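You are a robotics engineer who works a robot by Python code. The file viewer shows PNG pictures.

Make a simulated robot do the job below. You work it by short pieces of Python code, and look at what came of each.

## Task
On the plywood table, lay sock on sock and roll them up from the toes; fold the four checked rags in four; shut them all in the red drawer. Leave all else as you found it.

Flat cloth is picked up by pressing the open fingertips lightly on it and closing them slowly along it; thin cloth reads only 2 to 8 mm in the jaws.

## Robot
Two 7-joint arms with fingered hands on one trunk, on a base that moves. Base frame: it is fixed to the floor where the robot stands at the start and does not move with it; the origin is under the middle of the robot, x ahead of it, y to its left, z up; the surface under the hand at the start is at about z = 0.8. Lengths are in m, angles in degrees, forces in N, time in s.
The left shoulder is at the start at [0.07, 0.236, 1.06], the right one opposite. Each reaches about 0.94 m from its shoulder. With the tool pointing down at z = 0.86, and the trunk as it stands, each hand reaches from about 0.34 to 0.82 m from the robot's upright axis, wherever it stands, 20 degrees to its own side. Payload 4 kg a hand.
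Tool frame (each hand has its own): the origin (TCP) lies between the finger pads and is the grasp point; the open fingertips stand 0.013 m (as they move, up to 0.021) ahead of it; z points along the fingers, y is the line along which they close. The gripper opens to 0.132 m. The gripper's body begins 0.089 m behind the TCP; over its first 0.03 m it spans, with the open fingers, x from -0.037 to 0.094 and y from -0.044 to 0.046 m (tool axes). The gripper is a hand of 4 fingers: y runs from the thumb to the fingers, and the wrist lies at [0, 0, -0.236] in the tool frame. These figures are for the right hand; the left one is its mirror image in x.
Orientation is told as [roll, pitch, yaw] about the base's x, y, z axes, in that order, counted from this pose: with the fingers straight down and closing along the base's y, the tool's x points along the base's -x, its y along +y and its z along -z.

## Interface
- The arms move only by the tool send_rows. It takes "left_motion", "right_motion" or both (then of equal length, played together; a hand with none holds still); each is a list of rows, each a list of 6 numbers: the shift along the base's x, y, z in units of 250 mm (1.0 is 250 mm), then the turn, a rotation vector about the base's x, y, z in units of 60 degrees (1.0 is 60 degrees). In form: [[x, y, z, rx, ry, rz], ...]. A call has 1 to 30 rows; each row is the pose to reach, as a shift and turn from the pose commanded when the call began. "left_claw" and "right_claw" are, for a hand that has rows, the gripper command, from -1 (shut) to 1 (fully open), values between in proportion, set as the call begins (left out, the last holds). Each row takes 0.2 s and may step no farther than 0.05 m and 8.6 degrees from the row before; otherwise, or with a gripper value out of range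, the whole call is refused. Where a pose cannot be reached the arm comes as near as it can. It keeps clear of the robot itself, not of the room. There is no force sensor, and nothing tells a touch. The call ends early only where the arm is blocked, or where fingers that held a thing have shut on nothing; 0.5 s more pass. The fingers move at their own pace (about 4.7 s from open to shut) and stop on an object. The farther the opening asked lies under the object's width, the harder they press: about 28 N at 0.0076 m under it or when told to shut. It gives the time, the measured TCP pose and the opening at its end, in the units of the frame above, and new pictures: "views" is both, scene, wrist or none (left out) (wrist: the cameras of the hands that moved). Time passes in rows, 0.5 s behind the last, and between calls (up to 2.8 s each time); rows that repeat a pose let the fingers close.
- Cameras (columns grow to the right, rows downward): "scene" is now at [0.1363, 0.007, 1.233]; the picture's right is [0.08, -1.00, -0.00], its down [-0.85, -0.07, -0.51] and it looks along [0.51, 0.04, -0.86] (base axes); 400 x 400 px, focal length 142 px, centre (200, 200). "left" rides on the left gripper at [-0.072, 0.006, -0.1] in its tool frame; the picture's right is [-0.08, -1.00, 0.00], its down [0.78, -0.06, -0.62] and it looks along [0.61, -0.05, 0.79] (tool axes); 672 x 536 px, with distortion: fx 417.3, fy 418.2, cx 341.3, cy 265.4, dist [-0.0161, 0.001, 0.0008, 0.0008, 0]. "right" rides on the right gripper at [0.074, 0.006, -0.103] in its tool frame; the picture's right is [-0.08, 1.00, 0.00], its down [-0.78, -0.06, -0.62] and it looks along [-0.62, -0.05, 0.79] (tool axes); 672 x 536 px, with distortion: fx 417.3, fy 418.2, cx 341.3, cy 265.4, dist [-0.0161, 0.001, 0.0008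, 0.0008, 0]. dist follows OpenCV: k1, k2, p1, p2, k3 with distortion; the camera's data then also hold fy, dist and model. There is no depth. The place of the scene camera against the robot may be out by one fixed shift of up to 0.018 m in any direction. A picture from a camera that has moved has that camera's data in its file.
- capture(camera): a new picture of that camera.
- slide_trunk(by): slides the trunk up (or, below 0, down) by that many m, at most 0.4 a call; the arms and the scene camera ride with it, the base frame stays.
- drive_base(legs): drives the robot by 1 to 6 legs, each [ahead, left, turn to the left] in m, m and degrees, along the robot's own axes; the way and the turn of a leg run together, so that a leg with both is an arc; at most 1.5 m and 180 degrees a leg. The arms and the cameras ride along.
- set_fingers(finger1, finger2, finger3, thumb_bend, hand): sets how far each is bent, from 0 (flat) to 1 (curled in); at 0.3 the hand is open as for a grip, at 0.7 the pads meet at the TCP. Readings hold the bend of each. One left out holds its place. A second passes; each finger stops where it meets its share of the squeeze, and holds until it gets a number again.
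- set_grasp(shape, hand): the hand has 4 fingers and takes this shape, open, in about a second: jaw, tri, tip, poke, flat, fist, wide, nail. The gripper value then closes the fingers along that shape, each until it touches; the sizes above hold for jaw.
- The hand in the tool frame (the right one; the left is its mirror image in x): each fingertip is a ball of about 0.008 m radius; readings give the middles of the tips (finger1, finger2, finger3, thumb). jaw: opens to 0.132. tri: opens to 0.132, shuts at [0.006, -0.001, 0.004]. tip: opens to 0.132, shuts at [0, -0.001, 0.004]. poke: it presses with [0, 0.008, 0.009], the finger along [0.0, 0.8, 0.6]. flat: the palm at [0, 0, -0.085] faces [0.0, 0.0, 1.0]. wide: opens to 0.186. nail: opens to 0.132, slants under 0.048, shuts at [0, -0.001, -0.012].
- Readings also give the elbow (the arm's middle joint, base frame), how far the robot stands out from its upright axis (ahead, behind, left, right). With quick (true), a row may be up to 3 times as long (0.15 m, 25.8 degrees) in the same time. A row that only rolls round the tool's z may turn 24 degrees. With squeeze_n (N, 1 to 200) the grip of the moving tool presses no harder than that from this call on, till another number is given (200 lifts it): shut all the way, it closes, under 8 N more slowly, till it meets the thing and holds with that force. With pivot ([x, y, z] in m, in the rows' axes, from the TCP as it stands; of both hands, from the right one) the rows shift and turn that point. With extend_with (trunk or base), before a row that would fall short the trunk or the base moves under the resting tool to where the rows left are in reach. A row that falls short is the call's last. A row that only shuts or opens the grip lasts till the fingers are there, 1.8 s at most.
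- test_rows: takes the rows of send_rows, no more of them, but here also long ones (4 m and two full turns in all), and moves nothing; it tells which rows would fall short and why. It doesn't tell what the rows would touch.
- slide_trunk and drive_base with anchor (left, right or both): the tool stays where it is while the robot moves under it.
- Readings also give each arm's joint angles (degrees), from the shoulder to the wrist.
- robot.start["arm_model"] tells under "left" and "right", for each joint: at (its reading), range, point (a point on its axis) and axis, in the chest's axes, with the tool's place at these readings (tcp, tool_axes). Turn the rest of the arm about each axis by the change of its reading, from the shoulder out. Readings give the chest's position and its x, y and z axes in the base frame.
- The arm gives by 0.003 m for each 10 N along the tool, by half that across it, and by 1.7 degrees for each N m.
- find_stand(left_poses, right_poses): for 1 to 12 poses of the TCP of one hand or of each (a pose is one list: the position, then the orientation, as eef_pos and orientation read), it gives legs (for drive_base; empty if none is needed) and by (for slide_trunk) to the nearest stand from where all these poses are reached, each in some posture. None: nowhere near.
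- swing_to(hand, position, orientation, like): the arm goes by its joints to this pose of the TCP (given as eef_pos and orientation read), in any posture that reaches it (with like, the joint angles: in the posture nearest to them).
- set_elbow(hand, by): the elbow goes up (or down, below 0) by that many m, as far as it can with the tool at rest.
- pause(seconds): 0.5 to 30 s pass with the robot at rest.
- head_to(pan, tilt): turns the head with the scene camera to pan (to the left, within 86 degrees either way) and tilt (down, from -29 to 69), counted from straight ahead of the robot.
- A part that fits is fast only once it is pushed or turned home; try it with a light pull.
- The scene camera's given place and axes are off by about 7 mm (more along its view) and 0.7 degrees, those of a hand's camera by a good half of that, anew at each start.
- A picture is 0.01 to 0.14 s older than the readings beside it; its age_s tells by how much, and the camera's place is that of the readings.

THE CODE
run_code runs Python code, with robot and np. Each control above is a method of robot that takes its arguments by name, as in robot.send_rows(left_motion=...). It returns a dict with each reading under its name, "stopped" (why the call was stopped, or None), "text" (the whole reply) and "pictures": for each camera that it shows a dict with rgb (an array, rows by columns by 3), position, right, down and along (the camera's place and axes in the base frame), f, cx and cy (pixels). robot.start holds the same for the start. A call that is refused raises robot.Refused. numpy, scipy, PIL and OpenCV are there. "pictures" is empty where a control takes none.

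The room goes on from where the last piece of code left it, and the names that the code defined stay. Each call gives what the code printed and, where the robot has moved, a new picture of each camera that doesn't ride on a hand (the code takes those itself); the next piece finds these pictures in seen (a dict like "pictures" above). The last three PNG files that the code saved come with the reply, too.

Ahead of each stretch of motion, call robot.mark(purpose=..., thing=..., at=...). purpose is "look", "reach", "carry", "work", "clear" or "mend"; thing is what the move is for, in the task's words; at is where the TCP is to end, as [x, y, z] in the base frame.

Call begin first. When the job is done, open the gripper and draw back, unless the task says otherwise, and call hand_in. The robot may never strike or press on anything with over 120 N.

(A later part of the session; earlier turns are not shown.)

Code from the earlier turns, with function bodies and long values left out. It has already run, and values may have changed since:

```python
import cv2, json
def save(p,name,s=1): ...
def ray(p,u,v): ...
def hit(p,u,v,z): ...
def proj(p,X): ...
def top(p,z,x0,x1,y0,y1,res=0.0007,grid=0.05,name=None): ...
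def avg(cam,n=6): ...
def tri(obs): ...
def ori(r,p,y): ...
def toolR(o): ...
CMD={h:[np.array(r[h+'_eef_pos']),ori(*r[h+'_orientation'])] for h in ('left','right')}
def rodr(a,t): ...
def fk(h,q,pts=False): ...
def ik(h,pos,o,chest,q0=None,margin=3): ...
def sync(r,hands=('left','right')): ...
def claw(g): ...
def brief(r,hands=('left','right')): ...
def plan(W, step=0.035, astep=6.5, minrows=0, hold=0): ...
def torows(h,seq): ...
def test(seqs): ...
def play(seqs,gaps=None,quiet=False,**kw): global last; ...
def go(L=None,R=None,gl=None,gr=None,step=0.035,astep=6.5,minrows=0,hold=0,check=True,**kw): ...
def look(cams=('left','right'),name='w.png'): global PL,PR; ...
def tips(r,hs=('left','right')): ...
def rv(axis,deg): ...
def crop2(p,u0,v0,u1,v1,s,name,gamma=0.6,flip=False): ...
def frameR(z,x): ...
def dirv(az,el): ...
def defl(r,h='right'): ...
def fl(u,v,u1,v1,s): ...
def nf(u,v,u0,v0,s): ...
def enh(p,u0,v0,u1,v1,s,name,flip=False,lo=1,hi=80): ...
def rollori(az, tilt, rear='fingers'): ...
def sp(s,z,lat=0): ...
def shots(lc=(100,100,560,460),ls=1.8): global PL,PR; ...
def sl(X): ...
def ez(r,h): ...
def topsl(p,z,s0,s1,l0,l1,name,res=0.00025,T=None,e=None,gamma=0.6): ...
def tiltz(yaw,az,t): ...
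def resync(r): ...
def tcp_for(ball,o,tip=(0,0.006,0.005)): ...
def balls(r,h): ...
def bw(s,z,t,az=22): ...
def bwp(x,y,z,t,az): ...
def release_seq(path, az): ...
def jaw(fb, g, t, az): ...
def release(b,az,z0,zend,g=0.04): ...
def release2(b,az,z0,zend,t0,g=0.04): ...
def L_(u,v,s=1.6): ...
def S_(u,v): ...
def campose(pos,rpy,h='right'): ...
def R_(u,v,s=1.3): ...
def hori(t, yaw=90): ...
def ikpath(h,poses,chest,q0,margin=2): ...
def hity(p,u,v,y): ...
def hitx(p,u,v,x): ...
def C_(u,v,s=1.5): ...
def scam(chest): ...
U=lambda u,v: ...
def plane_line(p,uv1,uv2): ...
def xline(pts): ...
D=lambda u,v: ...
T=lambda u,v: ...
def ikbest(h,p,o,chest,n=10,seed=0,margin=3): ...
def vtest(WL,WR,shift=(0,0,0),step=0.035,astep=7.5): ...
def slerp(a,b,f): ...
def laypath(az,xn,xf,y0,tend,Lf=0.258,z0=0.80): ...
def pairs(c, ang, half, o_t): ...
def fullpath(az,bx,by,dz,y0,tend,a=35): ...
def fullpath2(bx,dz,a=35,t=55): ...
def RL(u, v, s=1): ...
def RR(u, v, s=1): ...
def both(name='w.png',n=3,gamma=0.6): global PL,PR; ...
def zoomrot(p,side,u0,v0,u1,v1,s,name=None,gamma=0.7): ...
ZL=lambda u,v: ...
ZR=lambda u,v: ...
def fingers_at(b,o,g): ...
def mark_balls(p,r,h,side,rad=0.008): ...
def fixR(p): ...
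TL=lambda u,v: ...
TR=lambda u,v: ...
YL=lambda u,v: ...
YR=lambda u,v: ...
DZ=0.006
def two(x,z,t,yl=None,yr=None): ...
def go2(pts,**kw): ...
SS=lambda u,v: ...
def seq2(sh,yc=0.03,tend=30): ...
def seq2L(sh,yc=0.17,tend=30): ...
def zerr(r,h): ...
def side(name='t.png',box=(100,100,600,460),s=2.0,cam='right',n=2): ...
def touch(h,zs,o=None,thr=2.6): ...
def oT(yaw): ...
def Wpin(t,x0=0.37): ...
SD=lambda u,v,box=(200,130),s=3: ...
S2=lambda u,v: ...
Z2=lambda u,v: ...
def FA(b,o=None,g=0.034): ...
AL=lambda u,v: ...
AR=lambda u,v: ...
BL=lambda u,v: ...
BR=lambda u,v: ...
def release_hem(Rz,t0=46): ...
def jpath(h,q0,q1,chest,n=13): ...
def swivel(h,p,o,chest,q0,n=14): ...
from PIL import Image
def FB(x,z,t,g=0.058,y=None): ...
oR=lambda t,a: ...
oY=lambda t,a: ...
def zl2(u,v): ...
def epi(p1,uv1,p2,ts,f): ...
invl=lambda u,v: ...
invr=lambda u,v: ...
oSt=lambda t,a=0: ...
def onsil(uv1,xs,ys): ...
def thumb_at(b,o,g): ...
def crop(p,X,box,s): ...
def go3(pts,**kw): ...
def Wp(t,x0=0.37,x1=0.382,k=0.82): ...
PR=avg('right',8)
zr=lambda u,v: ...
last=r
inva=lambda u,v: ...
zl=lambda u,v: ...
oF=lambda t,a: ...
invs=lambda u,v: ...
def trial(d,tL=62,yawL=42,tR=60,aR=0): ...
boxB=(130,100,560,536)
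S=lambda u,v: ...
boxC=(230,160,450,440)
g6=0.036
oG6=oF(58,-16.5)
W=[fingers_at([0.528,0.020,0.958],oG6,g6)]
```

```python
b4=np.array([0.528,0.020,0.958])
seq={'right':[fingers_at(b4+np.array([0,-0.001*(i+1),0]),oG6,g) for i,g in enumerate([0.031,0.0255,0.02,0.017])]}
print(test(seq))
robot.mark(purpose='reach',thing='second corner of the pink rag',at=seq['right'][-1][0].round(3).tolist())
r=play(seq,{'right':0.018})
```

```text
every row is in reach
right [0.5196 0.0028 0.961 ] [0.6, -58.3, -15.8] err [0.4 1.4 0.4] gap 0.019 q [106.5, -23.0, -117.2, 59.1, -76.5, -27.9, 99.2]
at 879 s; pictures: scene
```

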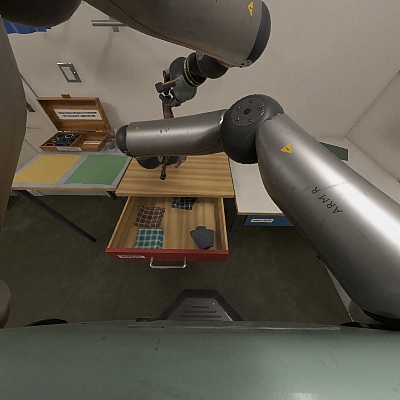

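```python
pN=side(box=boxC,s=4,n=4)
both()
print(balls(last,'right'))
```

```text
[[ 0.5155  0.0197  0.939 ]
 [ 0.5278  0.0174  0.9588]
 [ 0.538   0.0118  0.979 ]
 [ 0.5175 -0.0126  0.9592]]
at 880 s; pictures: t.png, w.png
```

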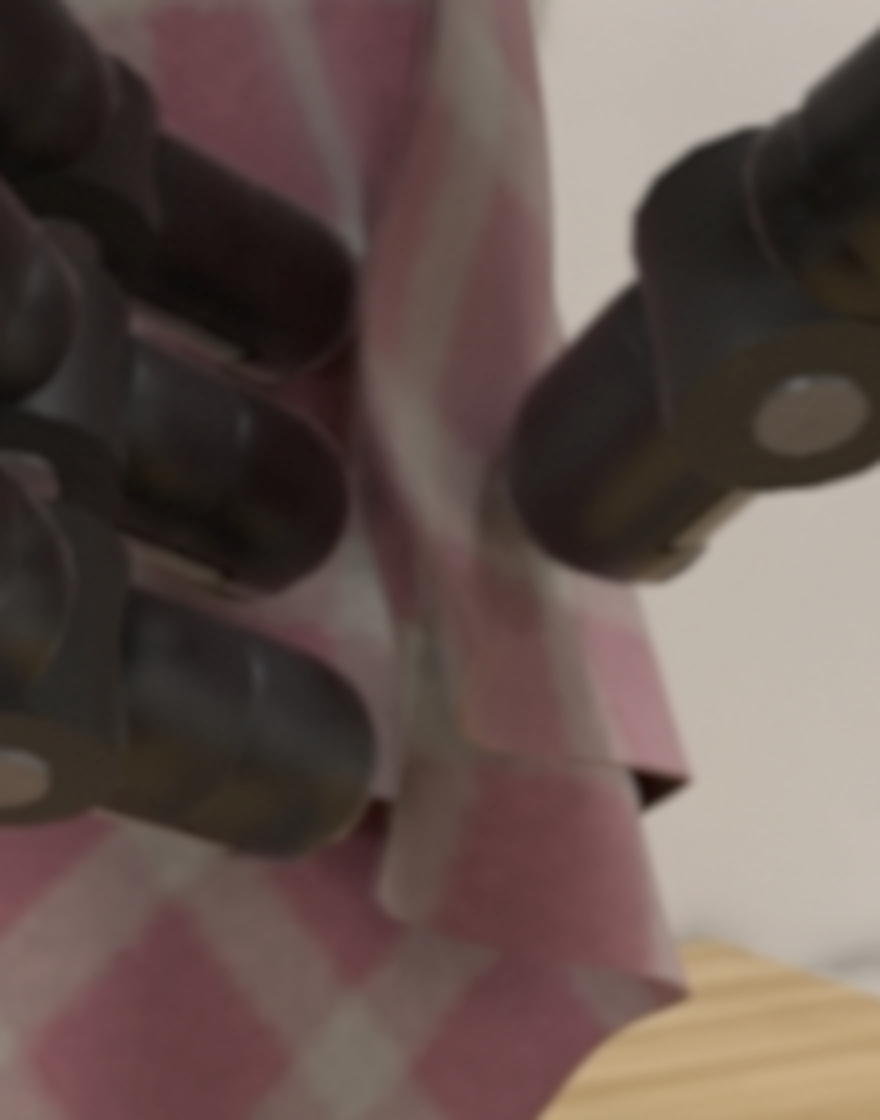

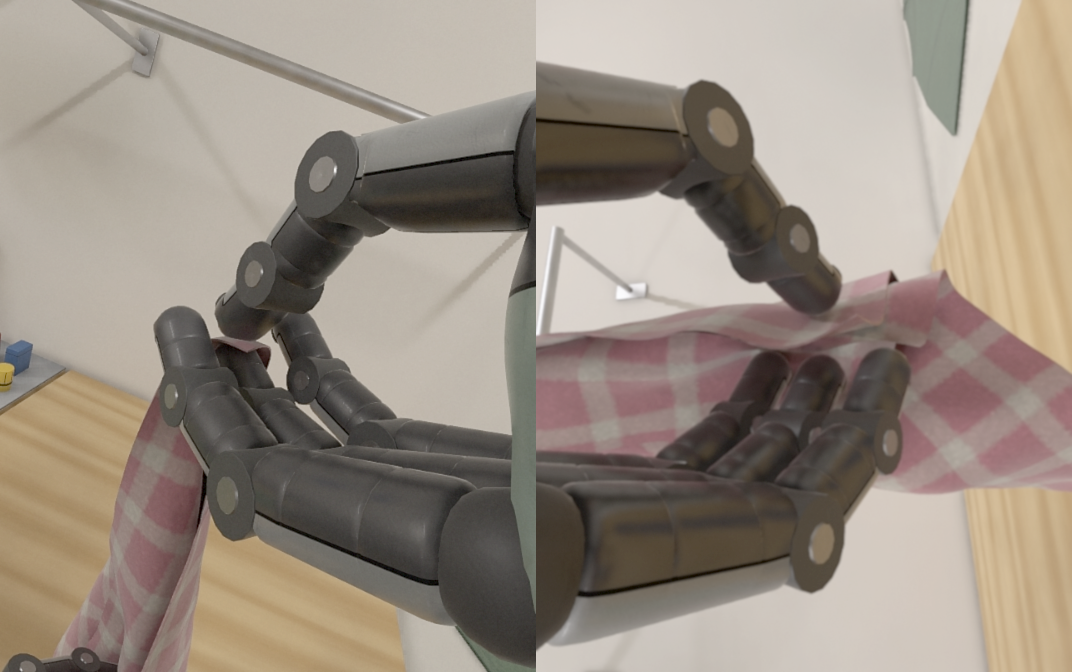

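```python
b5=b4+np.array([-0.001,-0.005,0])
seq={'right':[fingers_at(b5+np.array([-0.0005*i,-0.001*i,0]),oG6,g) for i,g in enumerate([0.012,0.007,0.003,0.002,0.002])]}
print(test(seq))
robot.mark(purpose='reach',thing='second corner of the pink rag',at=seq['right'][-1][0].round(3).tolist())
r=play(seq,{'right':0.0},squeeze_n=8)
```

```text
every row is in reach
right [0.5196 0.0056 0.9609] [0.6, -58.3, -15.8] err [1.2 2.  0.3] gap 0.0056 q [106.3, -23.5, -117.2, 58.3, -76.4, -27.8, 98.9]
at 881 s; pictures: scene
```

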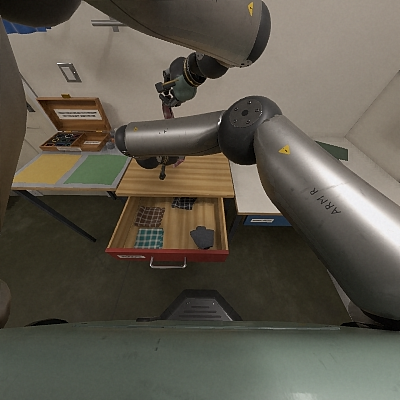

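```python
pO=side(box=boxC,s=4,n=4)
both()
print(balls(last,'right'))
```

```text
[[ 0.5133  0.0149  0.9389]
 [ 0.5264  0.0147  0.9582]
 [ 0.5363  0.0074  0.9785]
 [ 0.5183 -0.0019  0.9603]]
at 882 s; pictures: t.png, w.png
```

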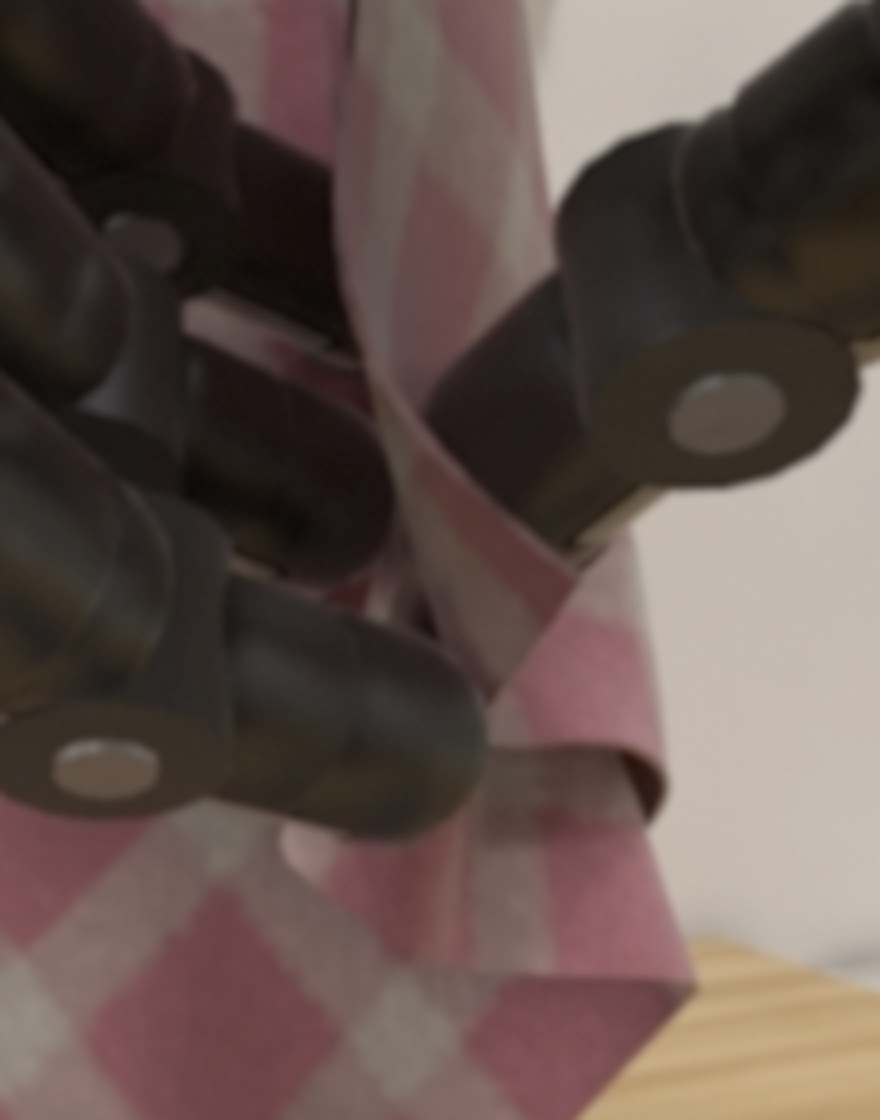

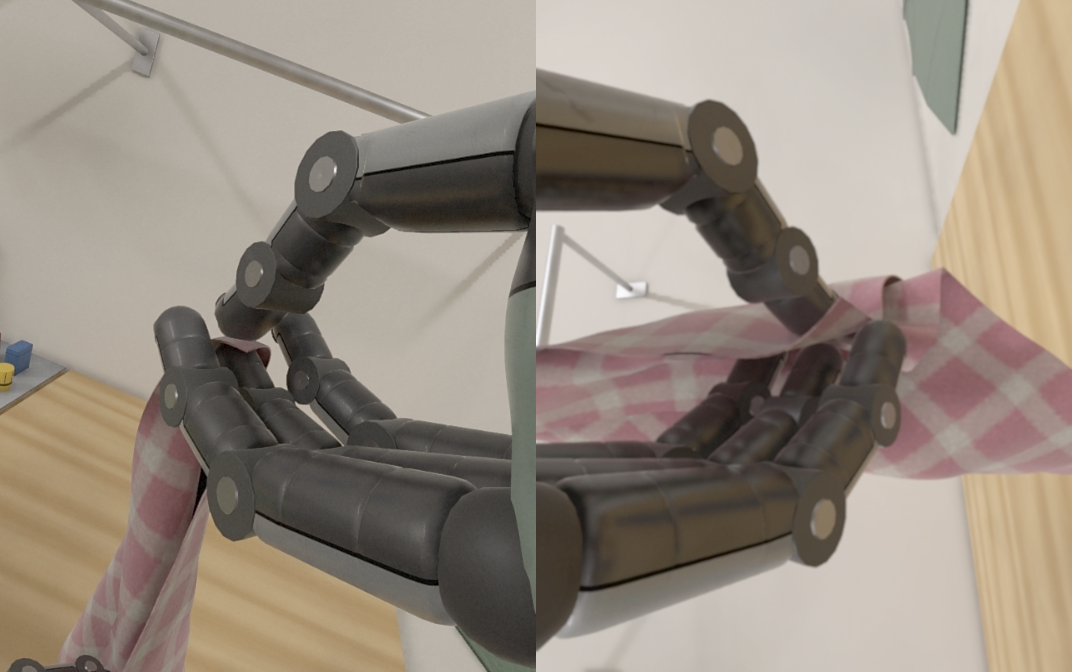

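```python
o0=CMD['right'][1]; o1=hori(68)
yL,yR=0.036,-0.176
WL=[([0.525,0.018,1.178],oY(63,34)),([0.485,0.03,1.16],oY(65,17)),([0.425,yL,1.135],hori(68))]
WR=[([0.502,-0.066,0.99],slerp(o0,o1,0.28)),([0.474,-0.14,1.042],slerp(o0,o1,0.62)),([0.425,yR,1.141],o1)]
s=plan({'left':WL,'right':WR},0.025,6.5)
print([round(float(np.linalg.norm(a[0]-b[0])),3) for a,b in zip(s['left'],s['right'])])
print(test(s))
```

```text
[0.216, 0.212, 0.21, 0.208, 0.207, 0.206, 0.206, 0.207, 0.208, 0.207, 0.206, 0.206, 0.207, 0.208, 0.21, 0.212]
every row is in reach
at 882 s; pictures: scene
```

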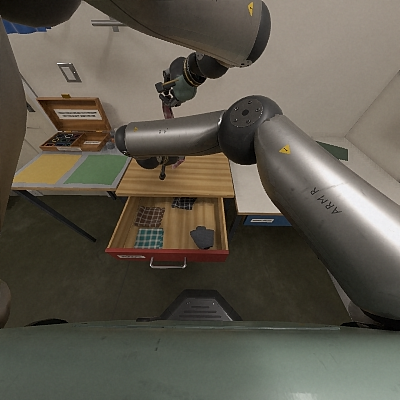

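```python
robot.mark(purpose='work',thing='pink rag',at=[0.425,yR,1.141])
r=play(s)
```

```text
left [0.4247 0.0368 1.1357] [-67.9, 0.1, 90.0] err [-0.3  0.8  0.7] gap 0.0 q [145.3, 28.5, -125.1, 130.3, -64.0, -34.5, 7.6]
right [ 0.4261 -0.1744  1.1411] [-66.8, 0.4, 90.5] err [1.1 1.6 0.1] gap 0.0019 q [145.7, 15.1, -122.5, 123.6, -64.2, -28.5, 14.2]
at 886 s; pictures: scene
```

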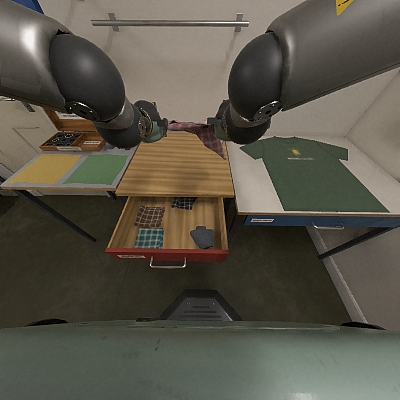

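```python
both()
sc=avg('scene',3)
Image.fromarray(cv2.resize(sc['rgb'][60:240,110:290],None,fx=5,fy=5,interpolation=cv2.INTER_CUBIC)).save('s.png')
print(balls(last,'left'),balls(last,'right'))
```

```text
[[0.4287 0.0595 1.1323]
 [0.4286 0.0368 1.1247]
 [0.4295 0.0136 1.1367]
 [0.4304 0.0367 1.1393]] [[ 0.4266 -0.198   1.1364]
 [ 0.4262 -0.1744  1.129 ]
 [ 0.4279 -0.1516  1.1369]
 [ 0.4303 -0.1742  1.147 ]]
at 887 s; pictures: w.png, s.png
```

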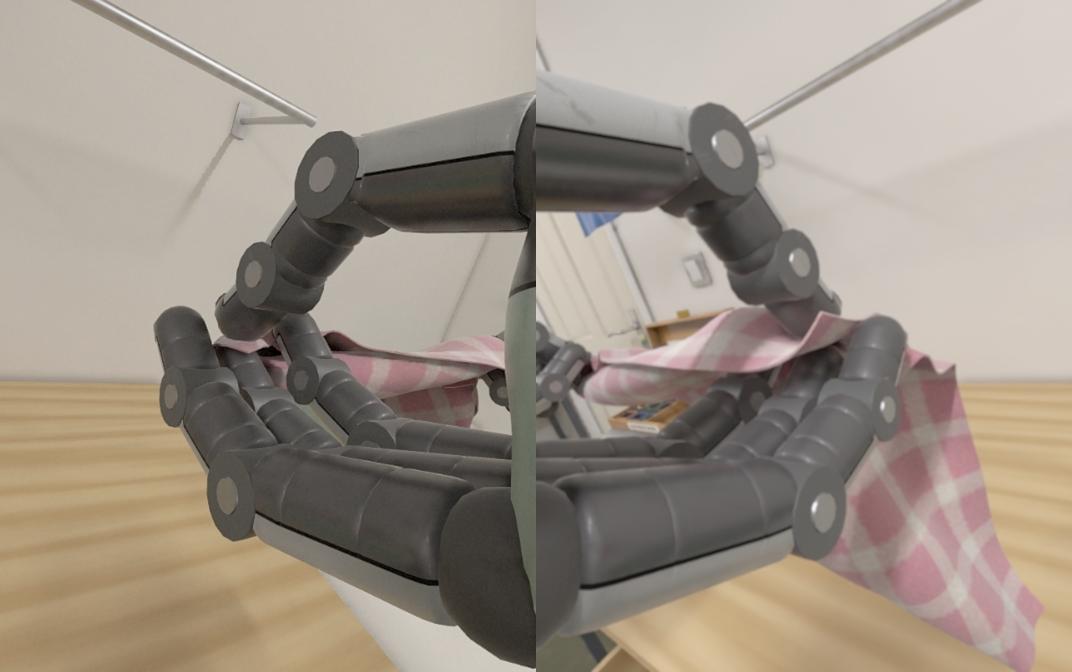

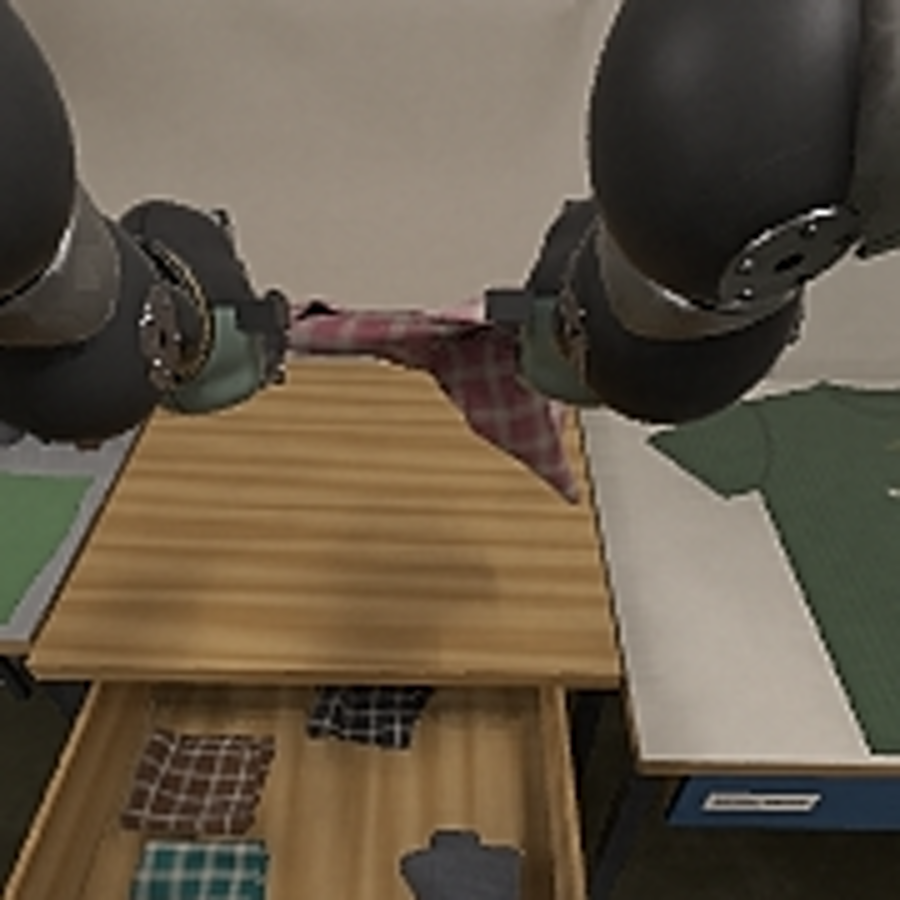

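```python
a=np.rot90(avg('right',5)['rgb'],-1)
c=cv2.resize(np.ascontiguousarray(a[270:470,30:430]),None,fx=3,fy=3,interpolation=cv2.INTER_CUBIC)
Image.fromarray((255*(c/255.)**0.7).astype(np.uint8)).save('t.png')
a=np.rot90(avg('left',5)['rgb'],1)
c=cv2.resize(np.ascontiguousarray(a[280:460,190:530]),None,fx=3.5,fy=3.5,interpolation=cv2.INTER_CUBIC)
Image.fromarray((255*(c/255.)**0.7).astype(np.uint8)).save('u.png')
```

```text
(p, side, u0, v0, u1, v1, s, name=None, gamma=0.7)
at 887 s; pictures: t.png, u.png
```

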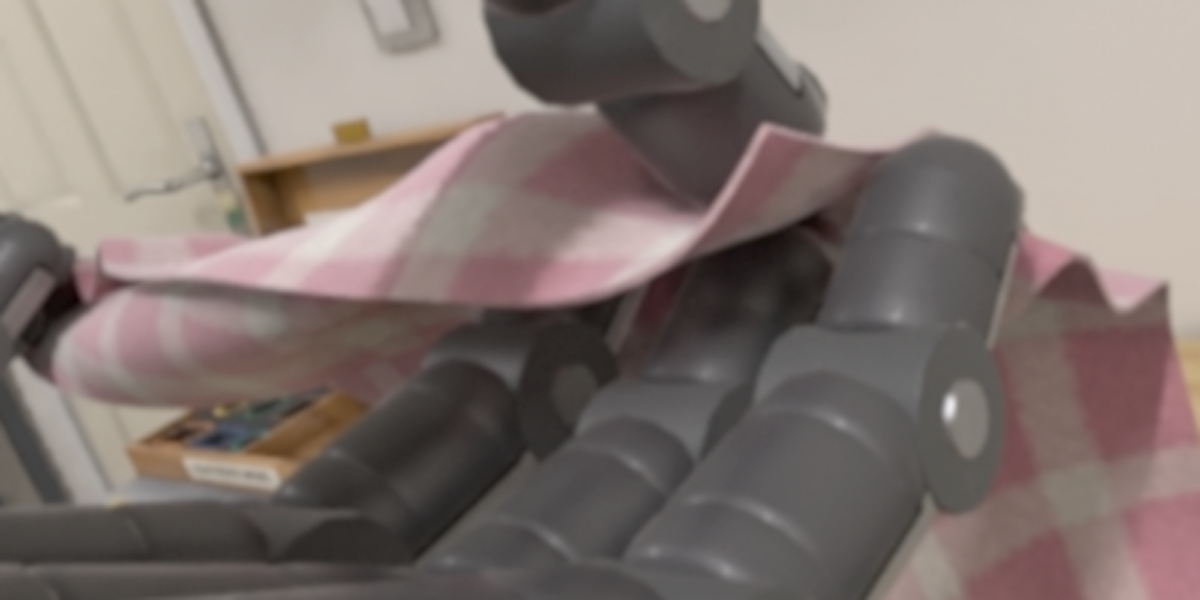

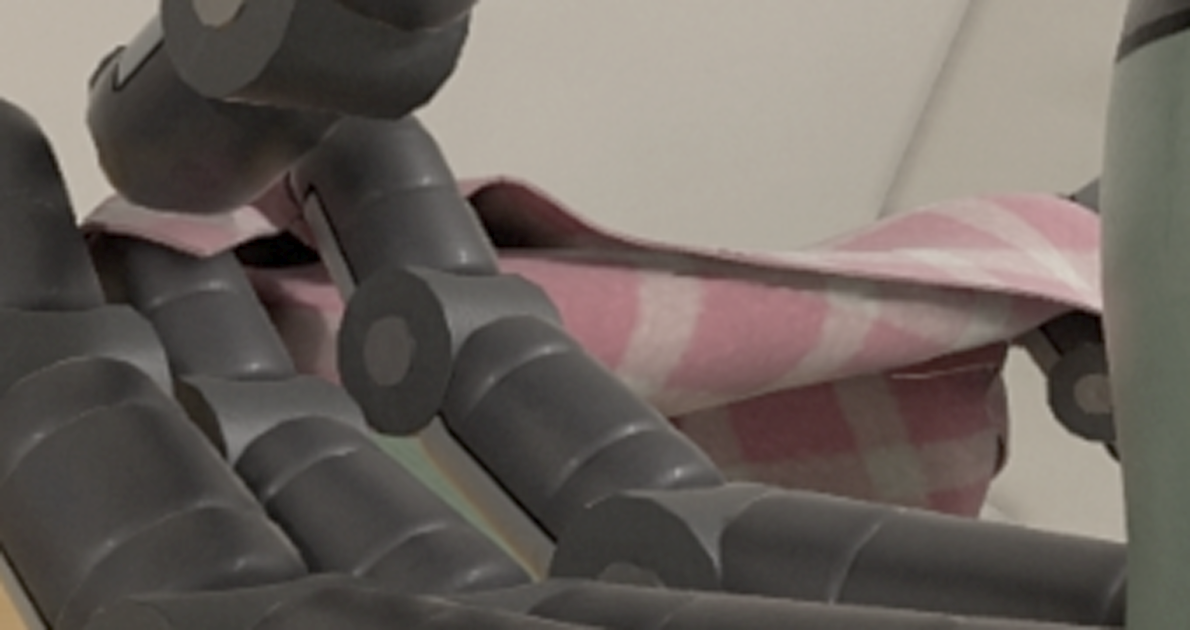

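```python
print({k:v for k,v in last.items() if 'bend' in k or 'finger' in k})
robot.mark(purpose='work',thing='pink rag',at=[0.425,yR,1.141])
r=robot.set_fingers(finger1=0.66,finger2=0.74,finger3=0.58,thumb_bend=0.74,hand='right'); last=r
print(balls(r,'right'), r['right_finger_gap'])
```

```text
{'left_finger_gap': 0.0, 'left_bend': [0.73, 0.68, 0.74, 0.7], 'left_fingertips': [[-0.0227, 0.0016, 0.005], [0.0, 0.0087, 0.0077], [0.0232, -0.0027, 0.0041], [0.0001, -0.0055, 0.0039]], 'right_finger_gap': 0.0019, 'right_bend': [0.72, 0.69, 0.72, 0.71], 'right_fingertips': [[0.0236, 0.0043, 0.0022], [-0.0001, 0.0111, 0.0049], [-0.0228, 0.0029, 0.0034], [-0.0001, -0.0071, 0.0015]]}
[[ 0.4249 -0.1982  1.1275]
 [ 0.4255 -0.1745  1.1297]
 [ 0.4244 -0.1516  1.131 ]
 [ 0.4286 -0.1749  1.1476]] 0.016
at 889 s; pictures: scene
```

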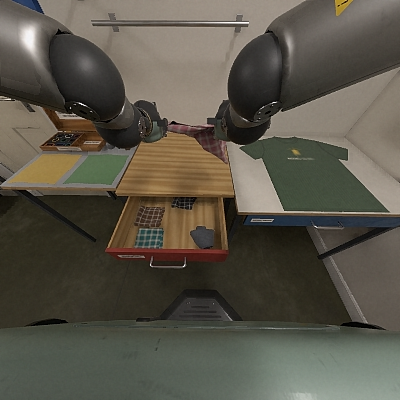

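```python
both()
sc=avg('scene',3)
Image.fromarray(cv2.resize(sc['rgb'][60:240,110:290],None,fx=5,fy=5,interpolation=cv2.INTER_CUBIC)).save('s.png')
```

```text
at 890 s; pictures: w.png, s.png
```

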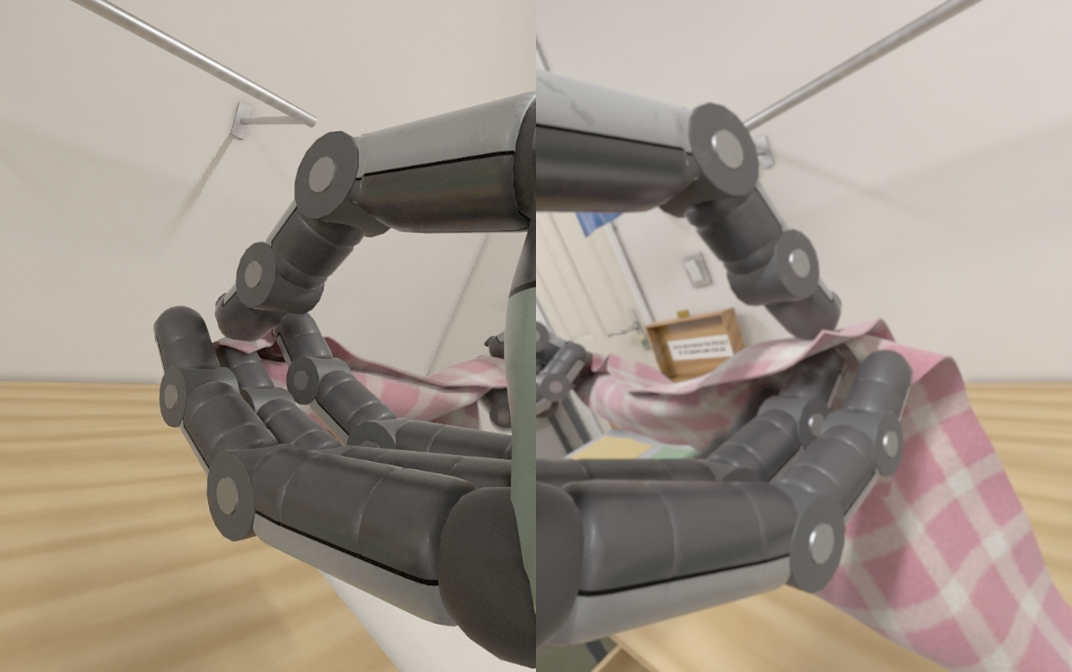

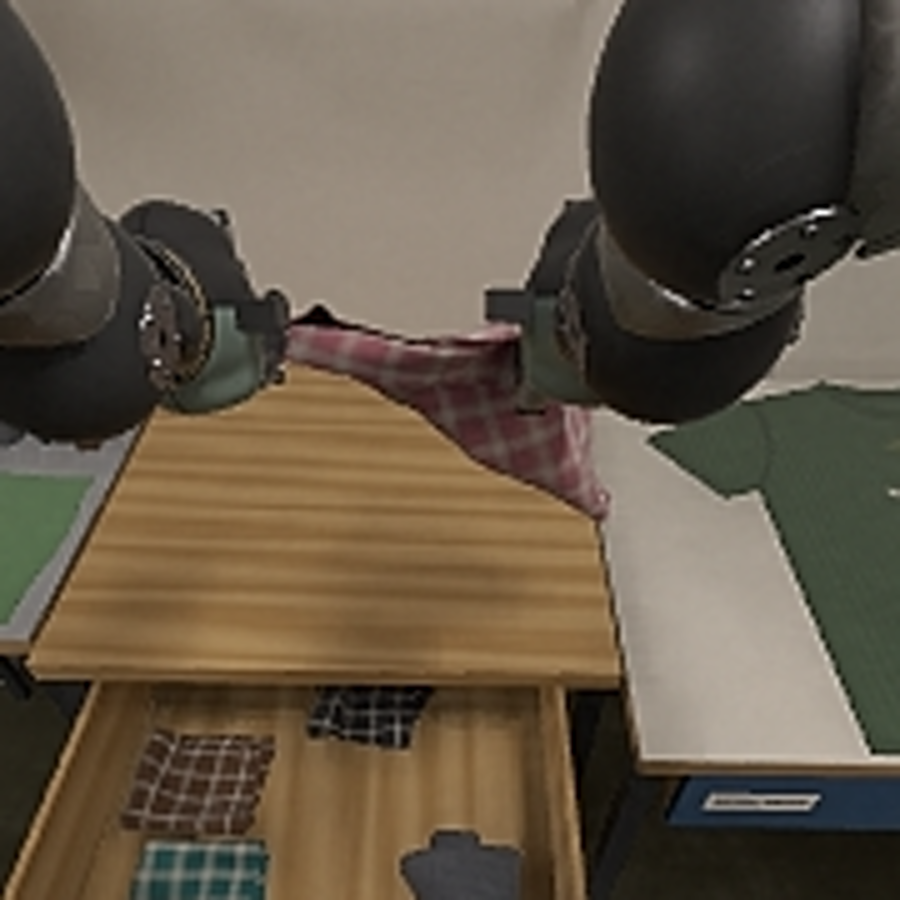

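```python
print({k:v for k,v in last.items() if 'bend' in k or 'finger' in k})
print(last['text'])
a=np.rot90(avg('right',5)['rgb'],-1)
c=cv2.resize(np.ascontiguousarray(a[290:490,130:450]),None,fx=4,fy=4,interpolation=cv2.INTER_CUBIC)
Image.fromarray((255*(c/255.)**0.6).astype(np.uint8)).save('t.png')
a=np.rot90(avg('left',5)['rgb'],1)
c=cv2.resize(np.ascontiguousarray(a[300:460,350:530]),None,fx=6,fy=6,interpolation=cv2.INTER_CUBIC)
Image.fromarray((255*(c/255.)**0.7).astype(np.uint8)).save('u.png')
```

```text
{'left_finger_gap': 0.0, 'left_bend': [0.73, 0.68, 0.74, 0.7], 'left_fingertips': [[-0.0227, 0.0016, 0.005], [0.0, 0.0087, 0.0077], [0.0232, -0.0027, 0.0041], [0.0001, -0.0055, 0.0039]], 'right_finger_gap': 0.016, 'right_bend': [0.67, 0.68, 0.69, 0.71], 'right_fingertips': [[0.0236, 0.0136, 0.0051], [-0.0001, 0.0111, 0.0049], [-0.023, 0.0101, 0.0035], [0.0005, -0.0066, 0.0008]]}
time_s: 888.6
left_eef_pos: [0.4241, 0.0367, 1.136]
left_orientation: [-68.0, 0.1, 90.0]
left_finger_gap: 0.0
left_shape: jaw
left_bend: [0.73, 0.68, 0.74, 0.7]
left_fingertips: [[-0.0227, 0.0016, 0.005], [0.0, 0.0087, 0.0077], [0.0232, -0.0027, 0.0041], [0.0001, -0.0055, 0.0039]]
left_joint angles: [145.3, 28.5, -125.1, 130.4, -64.1, -34.5, 7.8]
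left_elbow: [0.0759, 0.2751, 1.4071]
right_eef_pos: [0.4253, -0.1745, 1.1418]
right_orientation: [-66.9, 0.4, 90.5]
right_finger_gap: 0.016
right_shape: fingers
right_bend: [0.67, 0.68, 0.69, 0.71]
right_fingertips: [[0.0236, 0.0136, 0.0051], [-0.0001, 0.0111, 0.0049], [-0.023, 0.0101, 0.0035], [0.0005, -0.0066, 0.0008]]
right_joint angles: [145.8, 15.1, -122.5, 123.7, -64.3, -28.4, 14.3]
right_elbow: [0.08, -0.4043, 1.4289]
trunk travel left (down, up): [-0.635, 0.305]
robot x, y, heading: [-0.1906, -0.1025, -0.4]
stands out: [0.64, 0.29, 0.46, 0.38]
chest position: [-0.1893, -0.1009, 1.1557]
chest axes: [[0.9999, -0.0101, -0.0031], [0.0101, 0.9999, -0.0004], [0.0031, 0.0003, 1.0]]
head pan, tilt: [0.1, 52.0]
at 890 s; pictures: t.png, u.png
```

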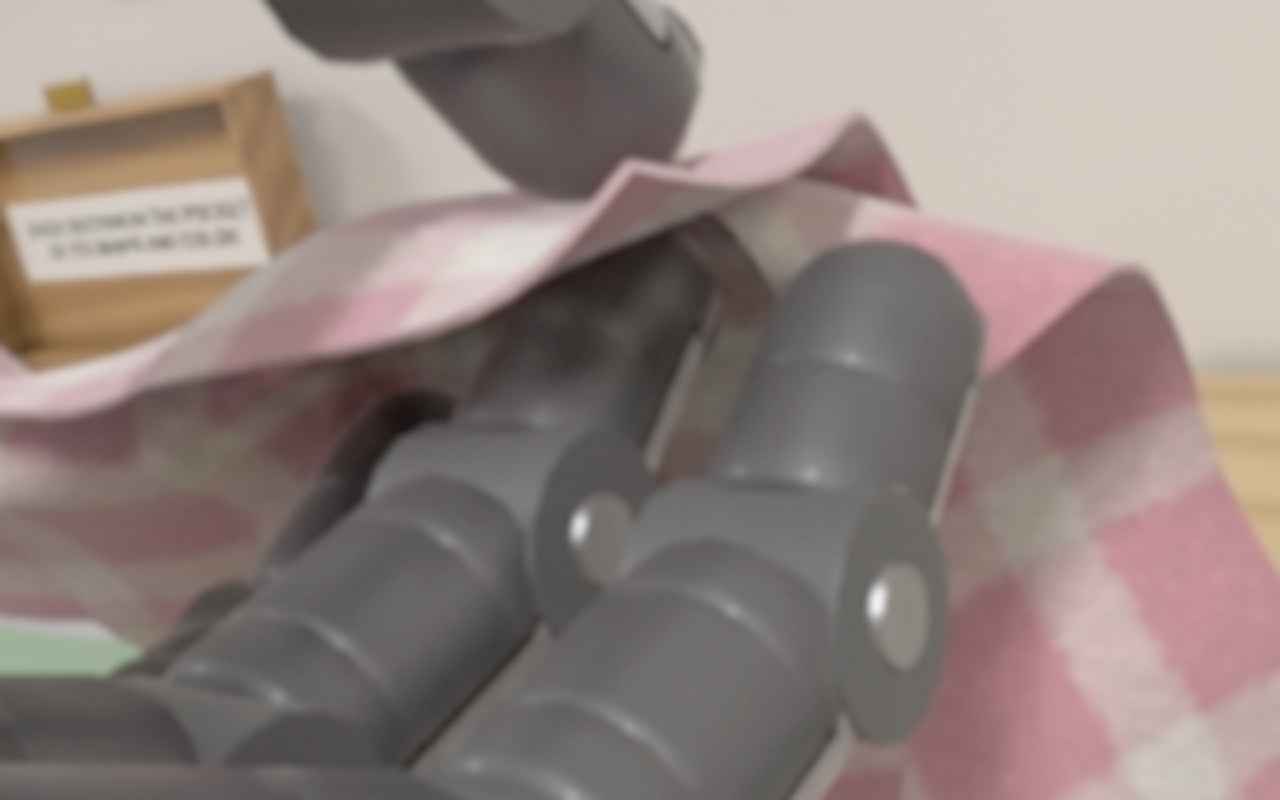

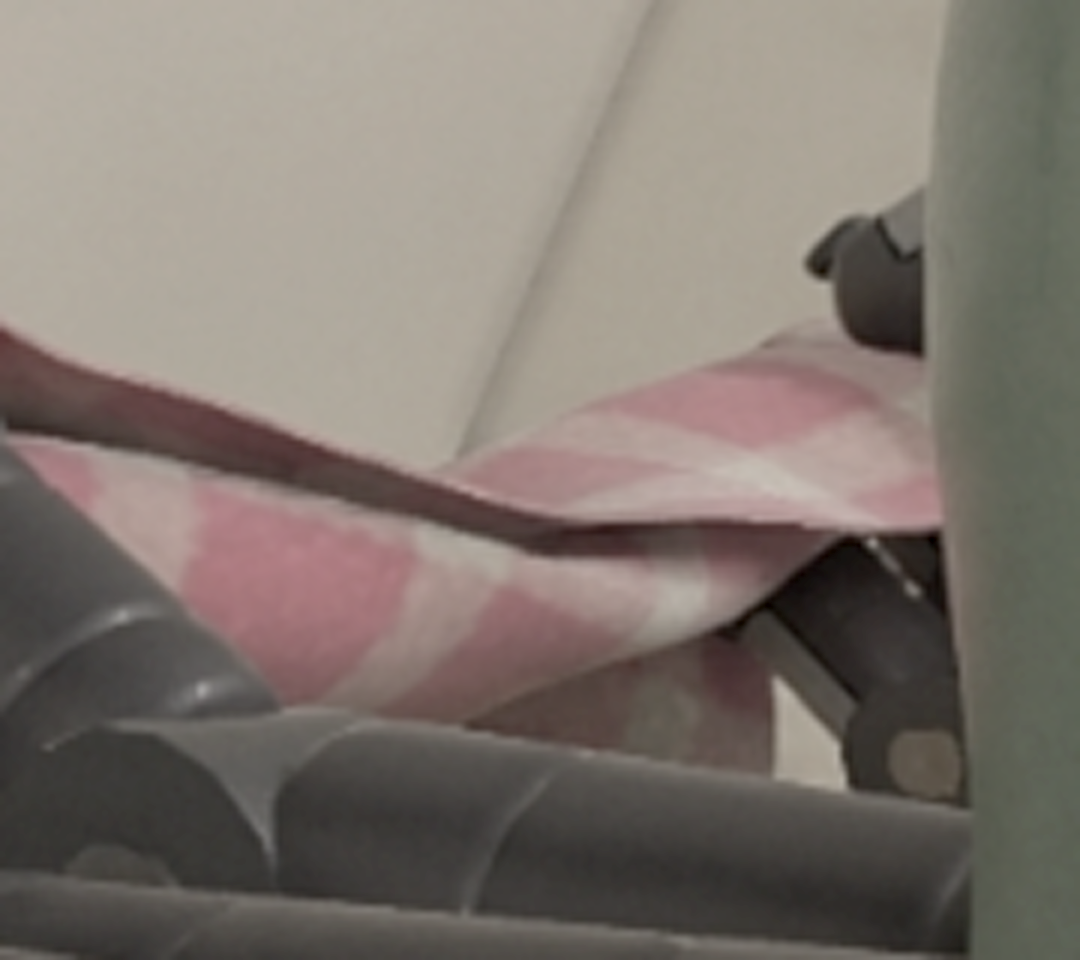

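```python
WL=[([0.42,yL,1.10],hori(40))]; WR=[([0.42,yR,1.106],hori(12))]
print(vtest(WL,WR,astep=8))
robot.mark(purpose='mend',thing='pink rag',at=[0.42,yR,1.106])
r=go(L=WL,R=WR,astep=8)
print({k:v for k,v in last.items() if 'bend' in k or 'finger' in k})
```

```text
(8, 'every row is in reach')
left [0.4204 0.0364 1.1011] [-40.0, 0.0, 89.9] err [0.4 0.4 1.1] gap 0.0 q [143.5, 29.5, -121.7, 114.9, -62.9, 0.3, -7.5]
right [ 0.421  -0.1749  1.1062] [-10.9, -0.2, 90.6] err [1.  1.1 0.2] gap 0.0165 q [137.6, 7.9, -123.7, 77.7, -70.6, 41.2, -24.9]
{'left_finger_gap': 0.0, 'left_bend': [0.73, 0.68, 0.75, 0.7], 'left_fingertips': [[-0.0226, 0.0004, 0.004], [-0.0002, 0.0104, 0.008], [0.0223, -0.0038, 0.0041], [0.0001, -0.0055, 0.0039]], 'right_finger_gap': 0.0165, 'right_bend': [0.66, 0.68, 0.57, 0.7], 'right_fingertips': [[0.0224, 0.0152, 0.0049], [-0.0001, 0.0111, 0.0049], [-0.023, 0.0298, 0.0045], [0.0005, -0.0066, 0.0008]]}
at 893 s; pictures: scene
```

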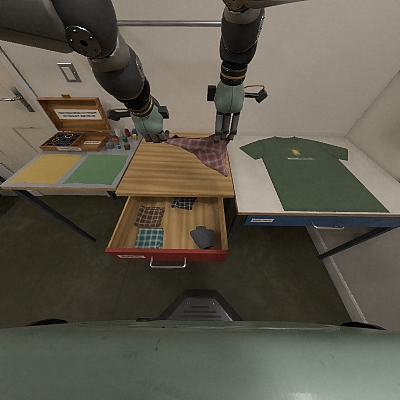

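```python
both()
sc=avg('scene',3)
Image.fromarray(cv2.resize(sc['rgb'][60:240,110:290],None,fx=5,fy=5,interpolation=cv2.INTER_CUBIC)).save('s.png')
zoomrot(PR,'R',130,290,450,490,4,'t.png',0.6);
```

```text
at 896 s; pictures: w.png, s.png, t.png
```

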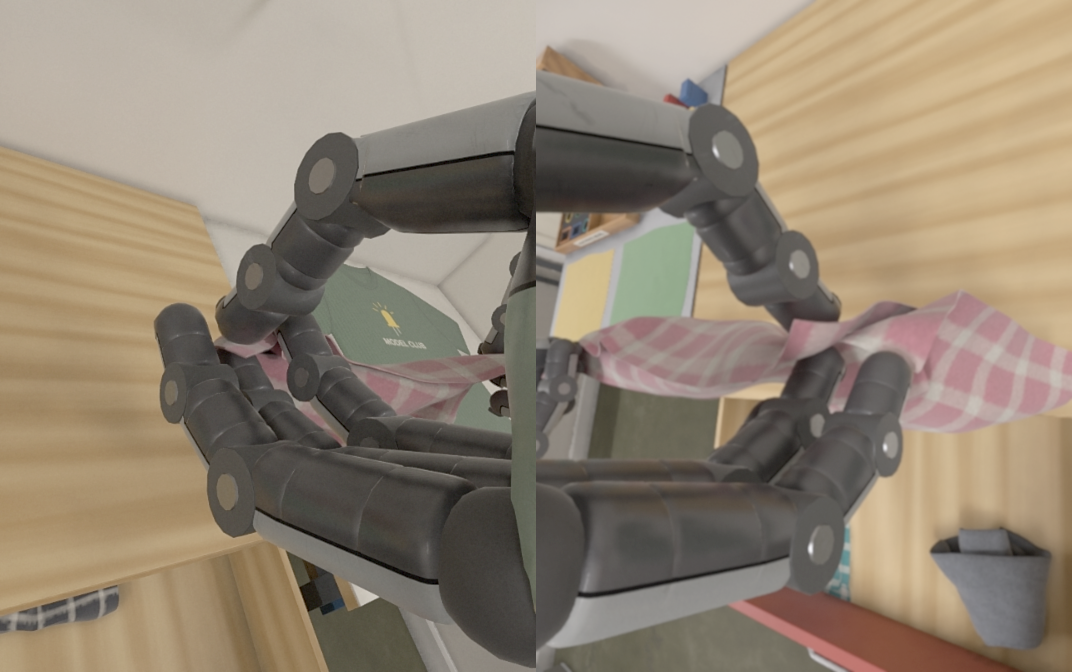

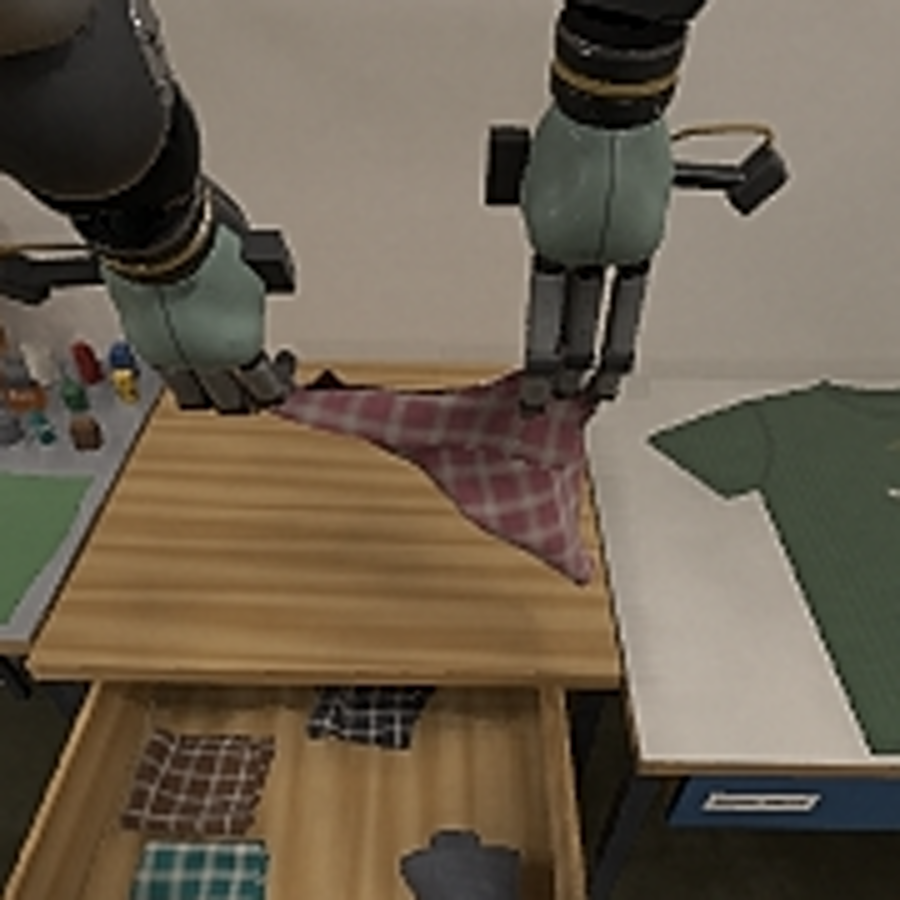

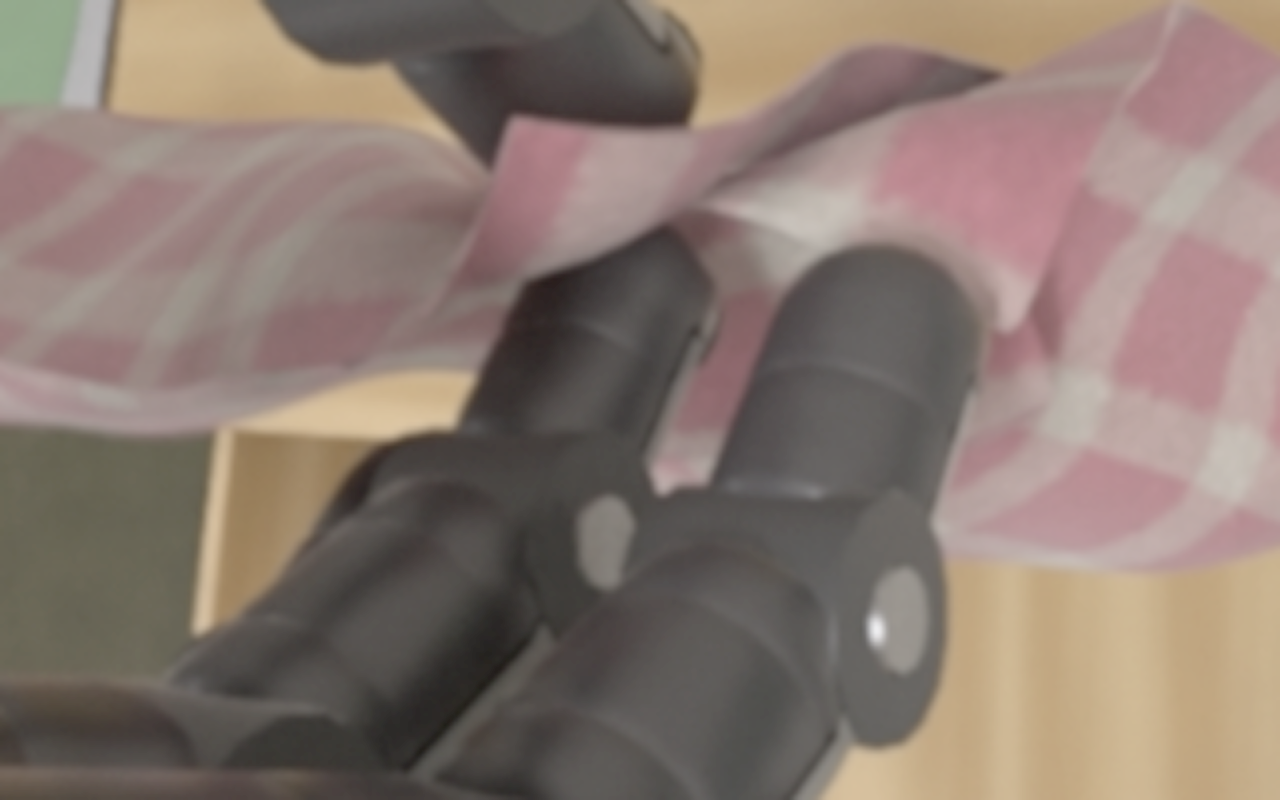

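```python
yL,yR=0.066,-0.140
pts=[(0.55,1.05,42,0,0),(0.615,0.99,48,0,0),(0.575,0.935,49,0,0),(0.515,0.872,48,0,0),(0.465,0.826,46,0,0)]
WL=[([x+dx,yL,z+dz],hori(t)) for x,z,t,dx,dz in pts]; WR=[([x,yR,z+DZ],hori(t)) for x,z,t,dx,dz in pts]
print(vtest(WL,WR,step=0.03))
robot.mark(purpose='mend',thing='pink rag',at=[0.465,yR,0.832])
r=robot.set_fingers(finger3=0.66,hand='right'); last=r
r=go3(pts,step=[0.04,0.035,0.025,0.022,0.018],astep=8)
print({k:v for k,v in last.items() if 'bend' in k or 'finger' in k})
```

```text
(16, 'every row is in reach')
left [0.4636 0.0662 0.8272] [-46.3, 0.2, 90.0] err [-1.4  0.2  1.2] gap 0.0 q [102.0, 36.0, -123.9, 110.3, -43.5, -43.4, -25.2]
right [ 0.4654 -0.1388  0.8328] [-44.8, 0.4, 90.8] err [0.4 1.2 0.8] gap 0.0165 q [105.2, 9.5, -125.0, 99.3, -53.4, -35.1, -3.9]
{'left_finger_gap': 0.0, 'left_bend': [0.73, 0.67, 0.75, 0.7], 'left_fingertips': [[-0.0226, 0.0004, 0.004], [-0.0001, 0.0114, 0.0081], [0.0232, -0.0039, 0.0027], [-0.0001, -0.0054, 0.0028]], 'right_finger_gap': 0.0165, 'right_bend': [0.66, 0.68, 0.66, 0.7], 'right_fingertips': [[0.0224, 0.0152, 0.0049], [-0.0001, 0.0111, 0.0049], [-0.0239, 0.0153, 0.0058], [0.0005, -0.0066, 0.0008]]}
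at 902 s; pictures: scene
```

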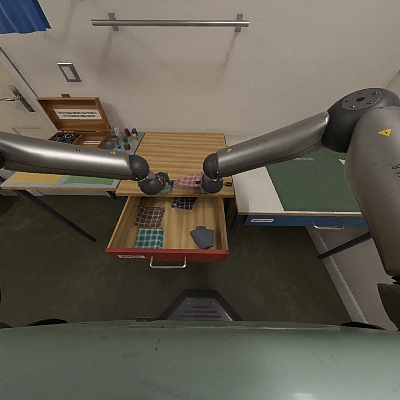

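```python
both()
sc=avg('scene',3)
Image.fromarray(cv2.resize(sc['rgb'][90:240,120:270],None,fx=6,fy=6,interpolation=cv2.INTER_CUBIC)).save('s.png')
zoomrot(PR,'R',130,290,450,490,4,'t.png',0.6);
```

```text
at 902 s; pictures: w.png, s.png, t.png
```

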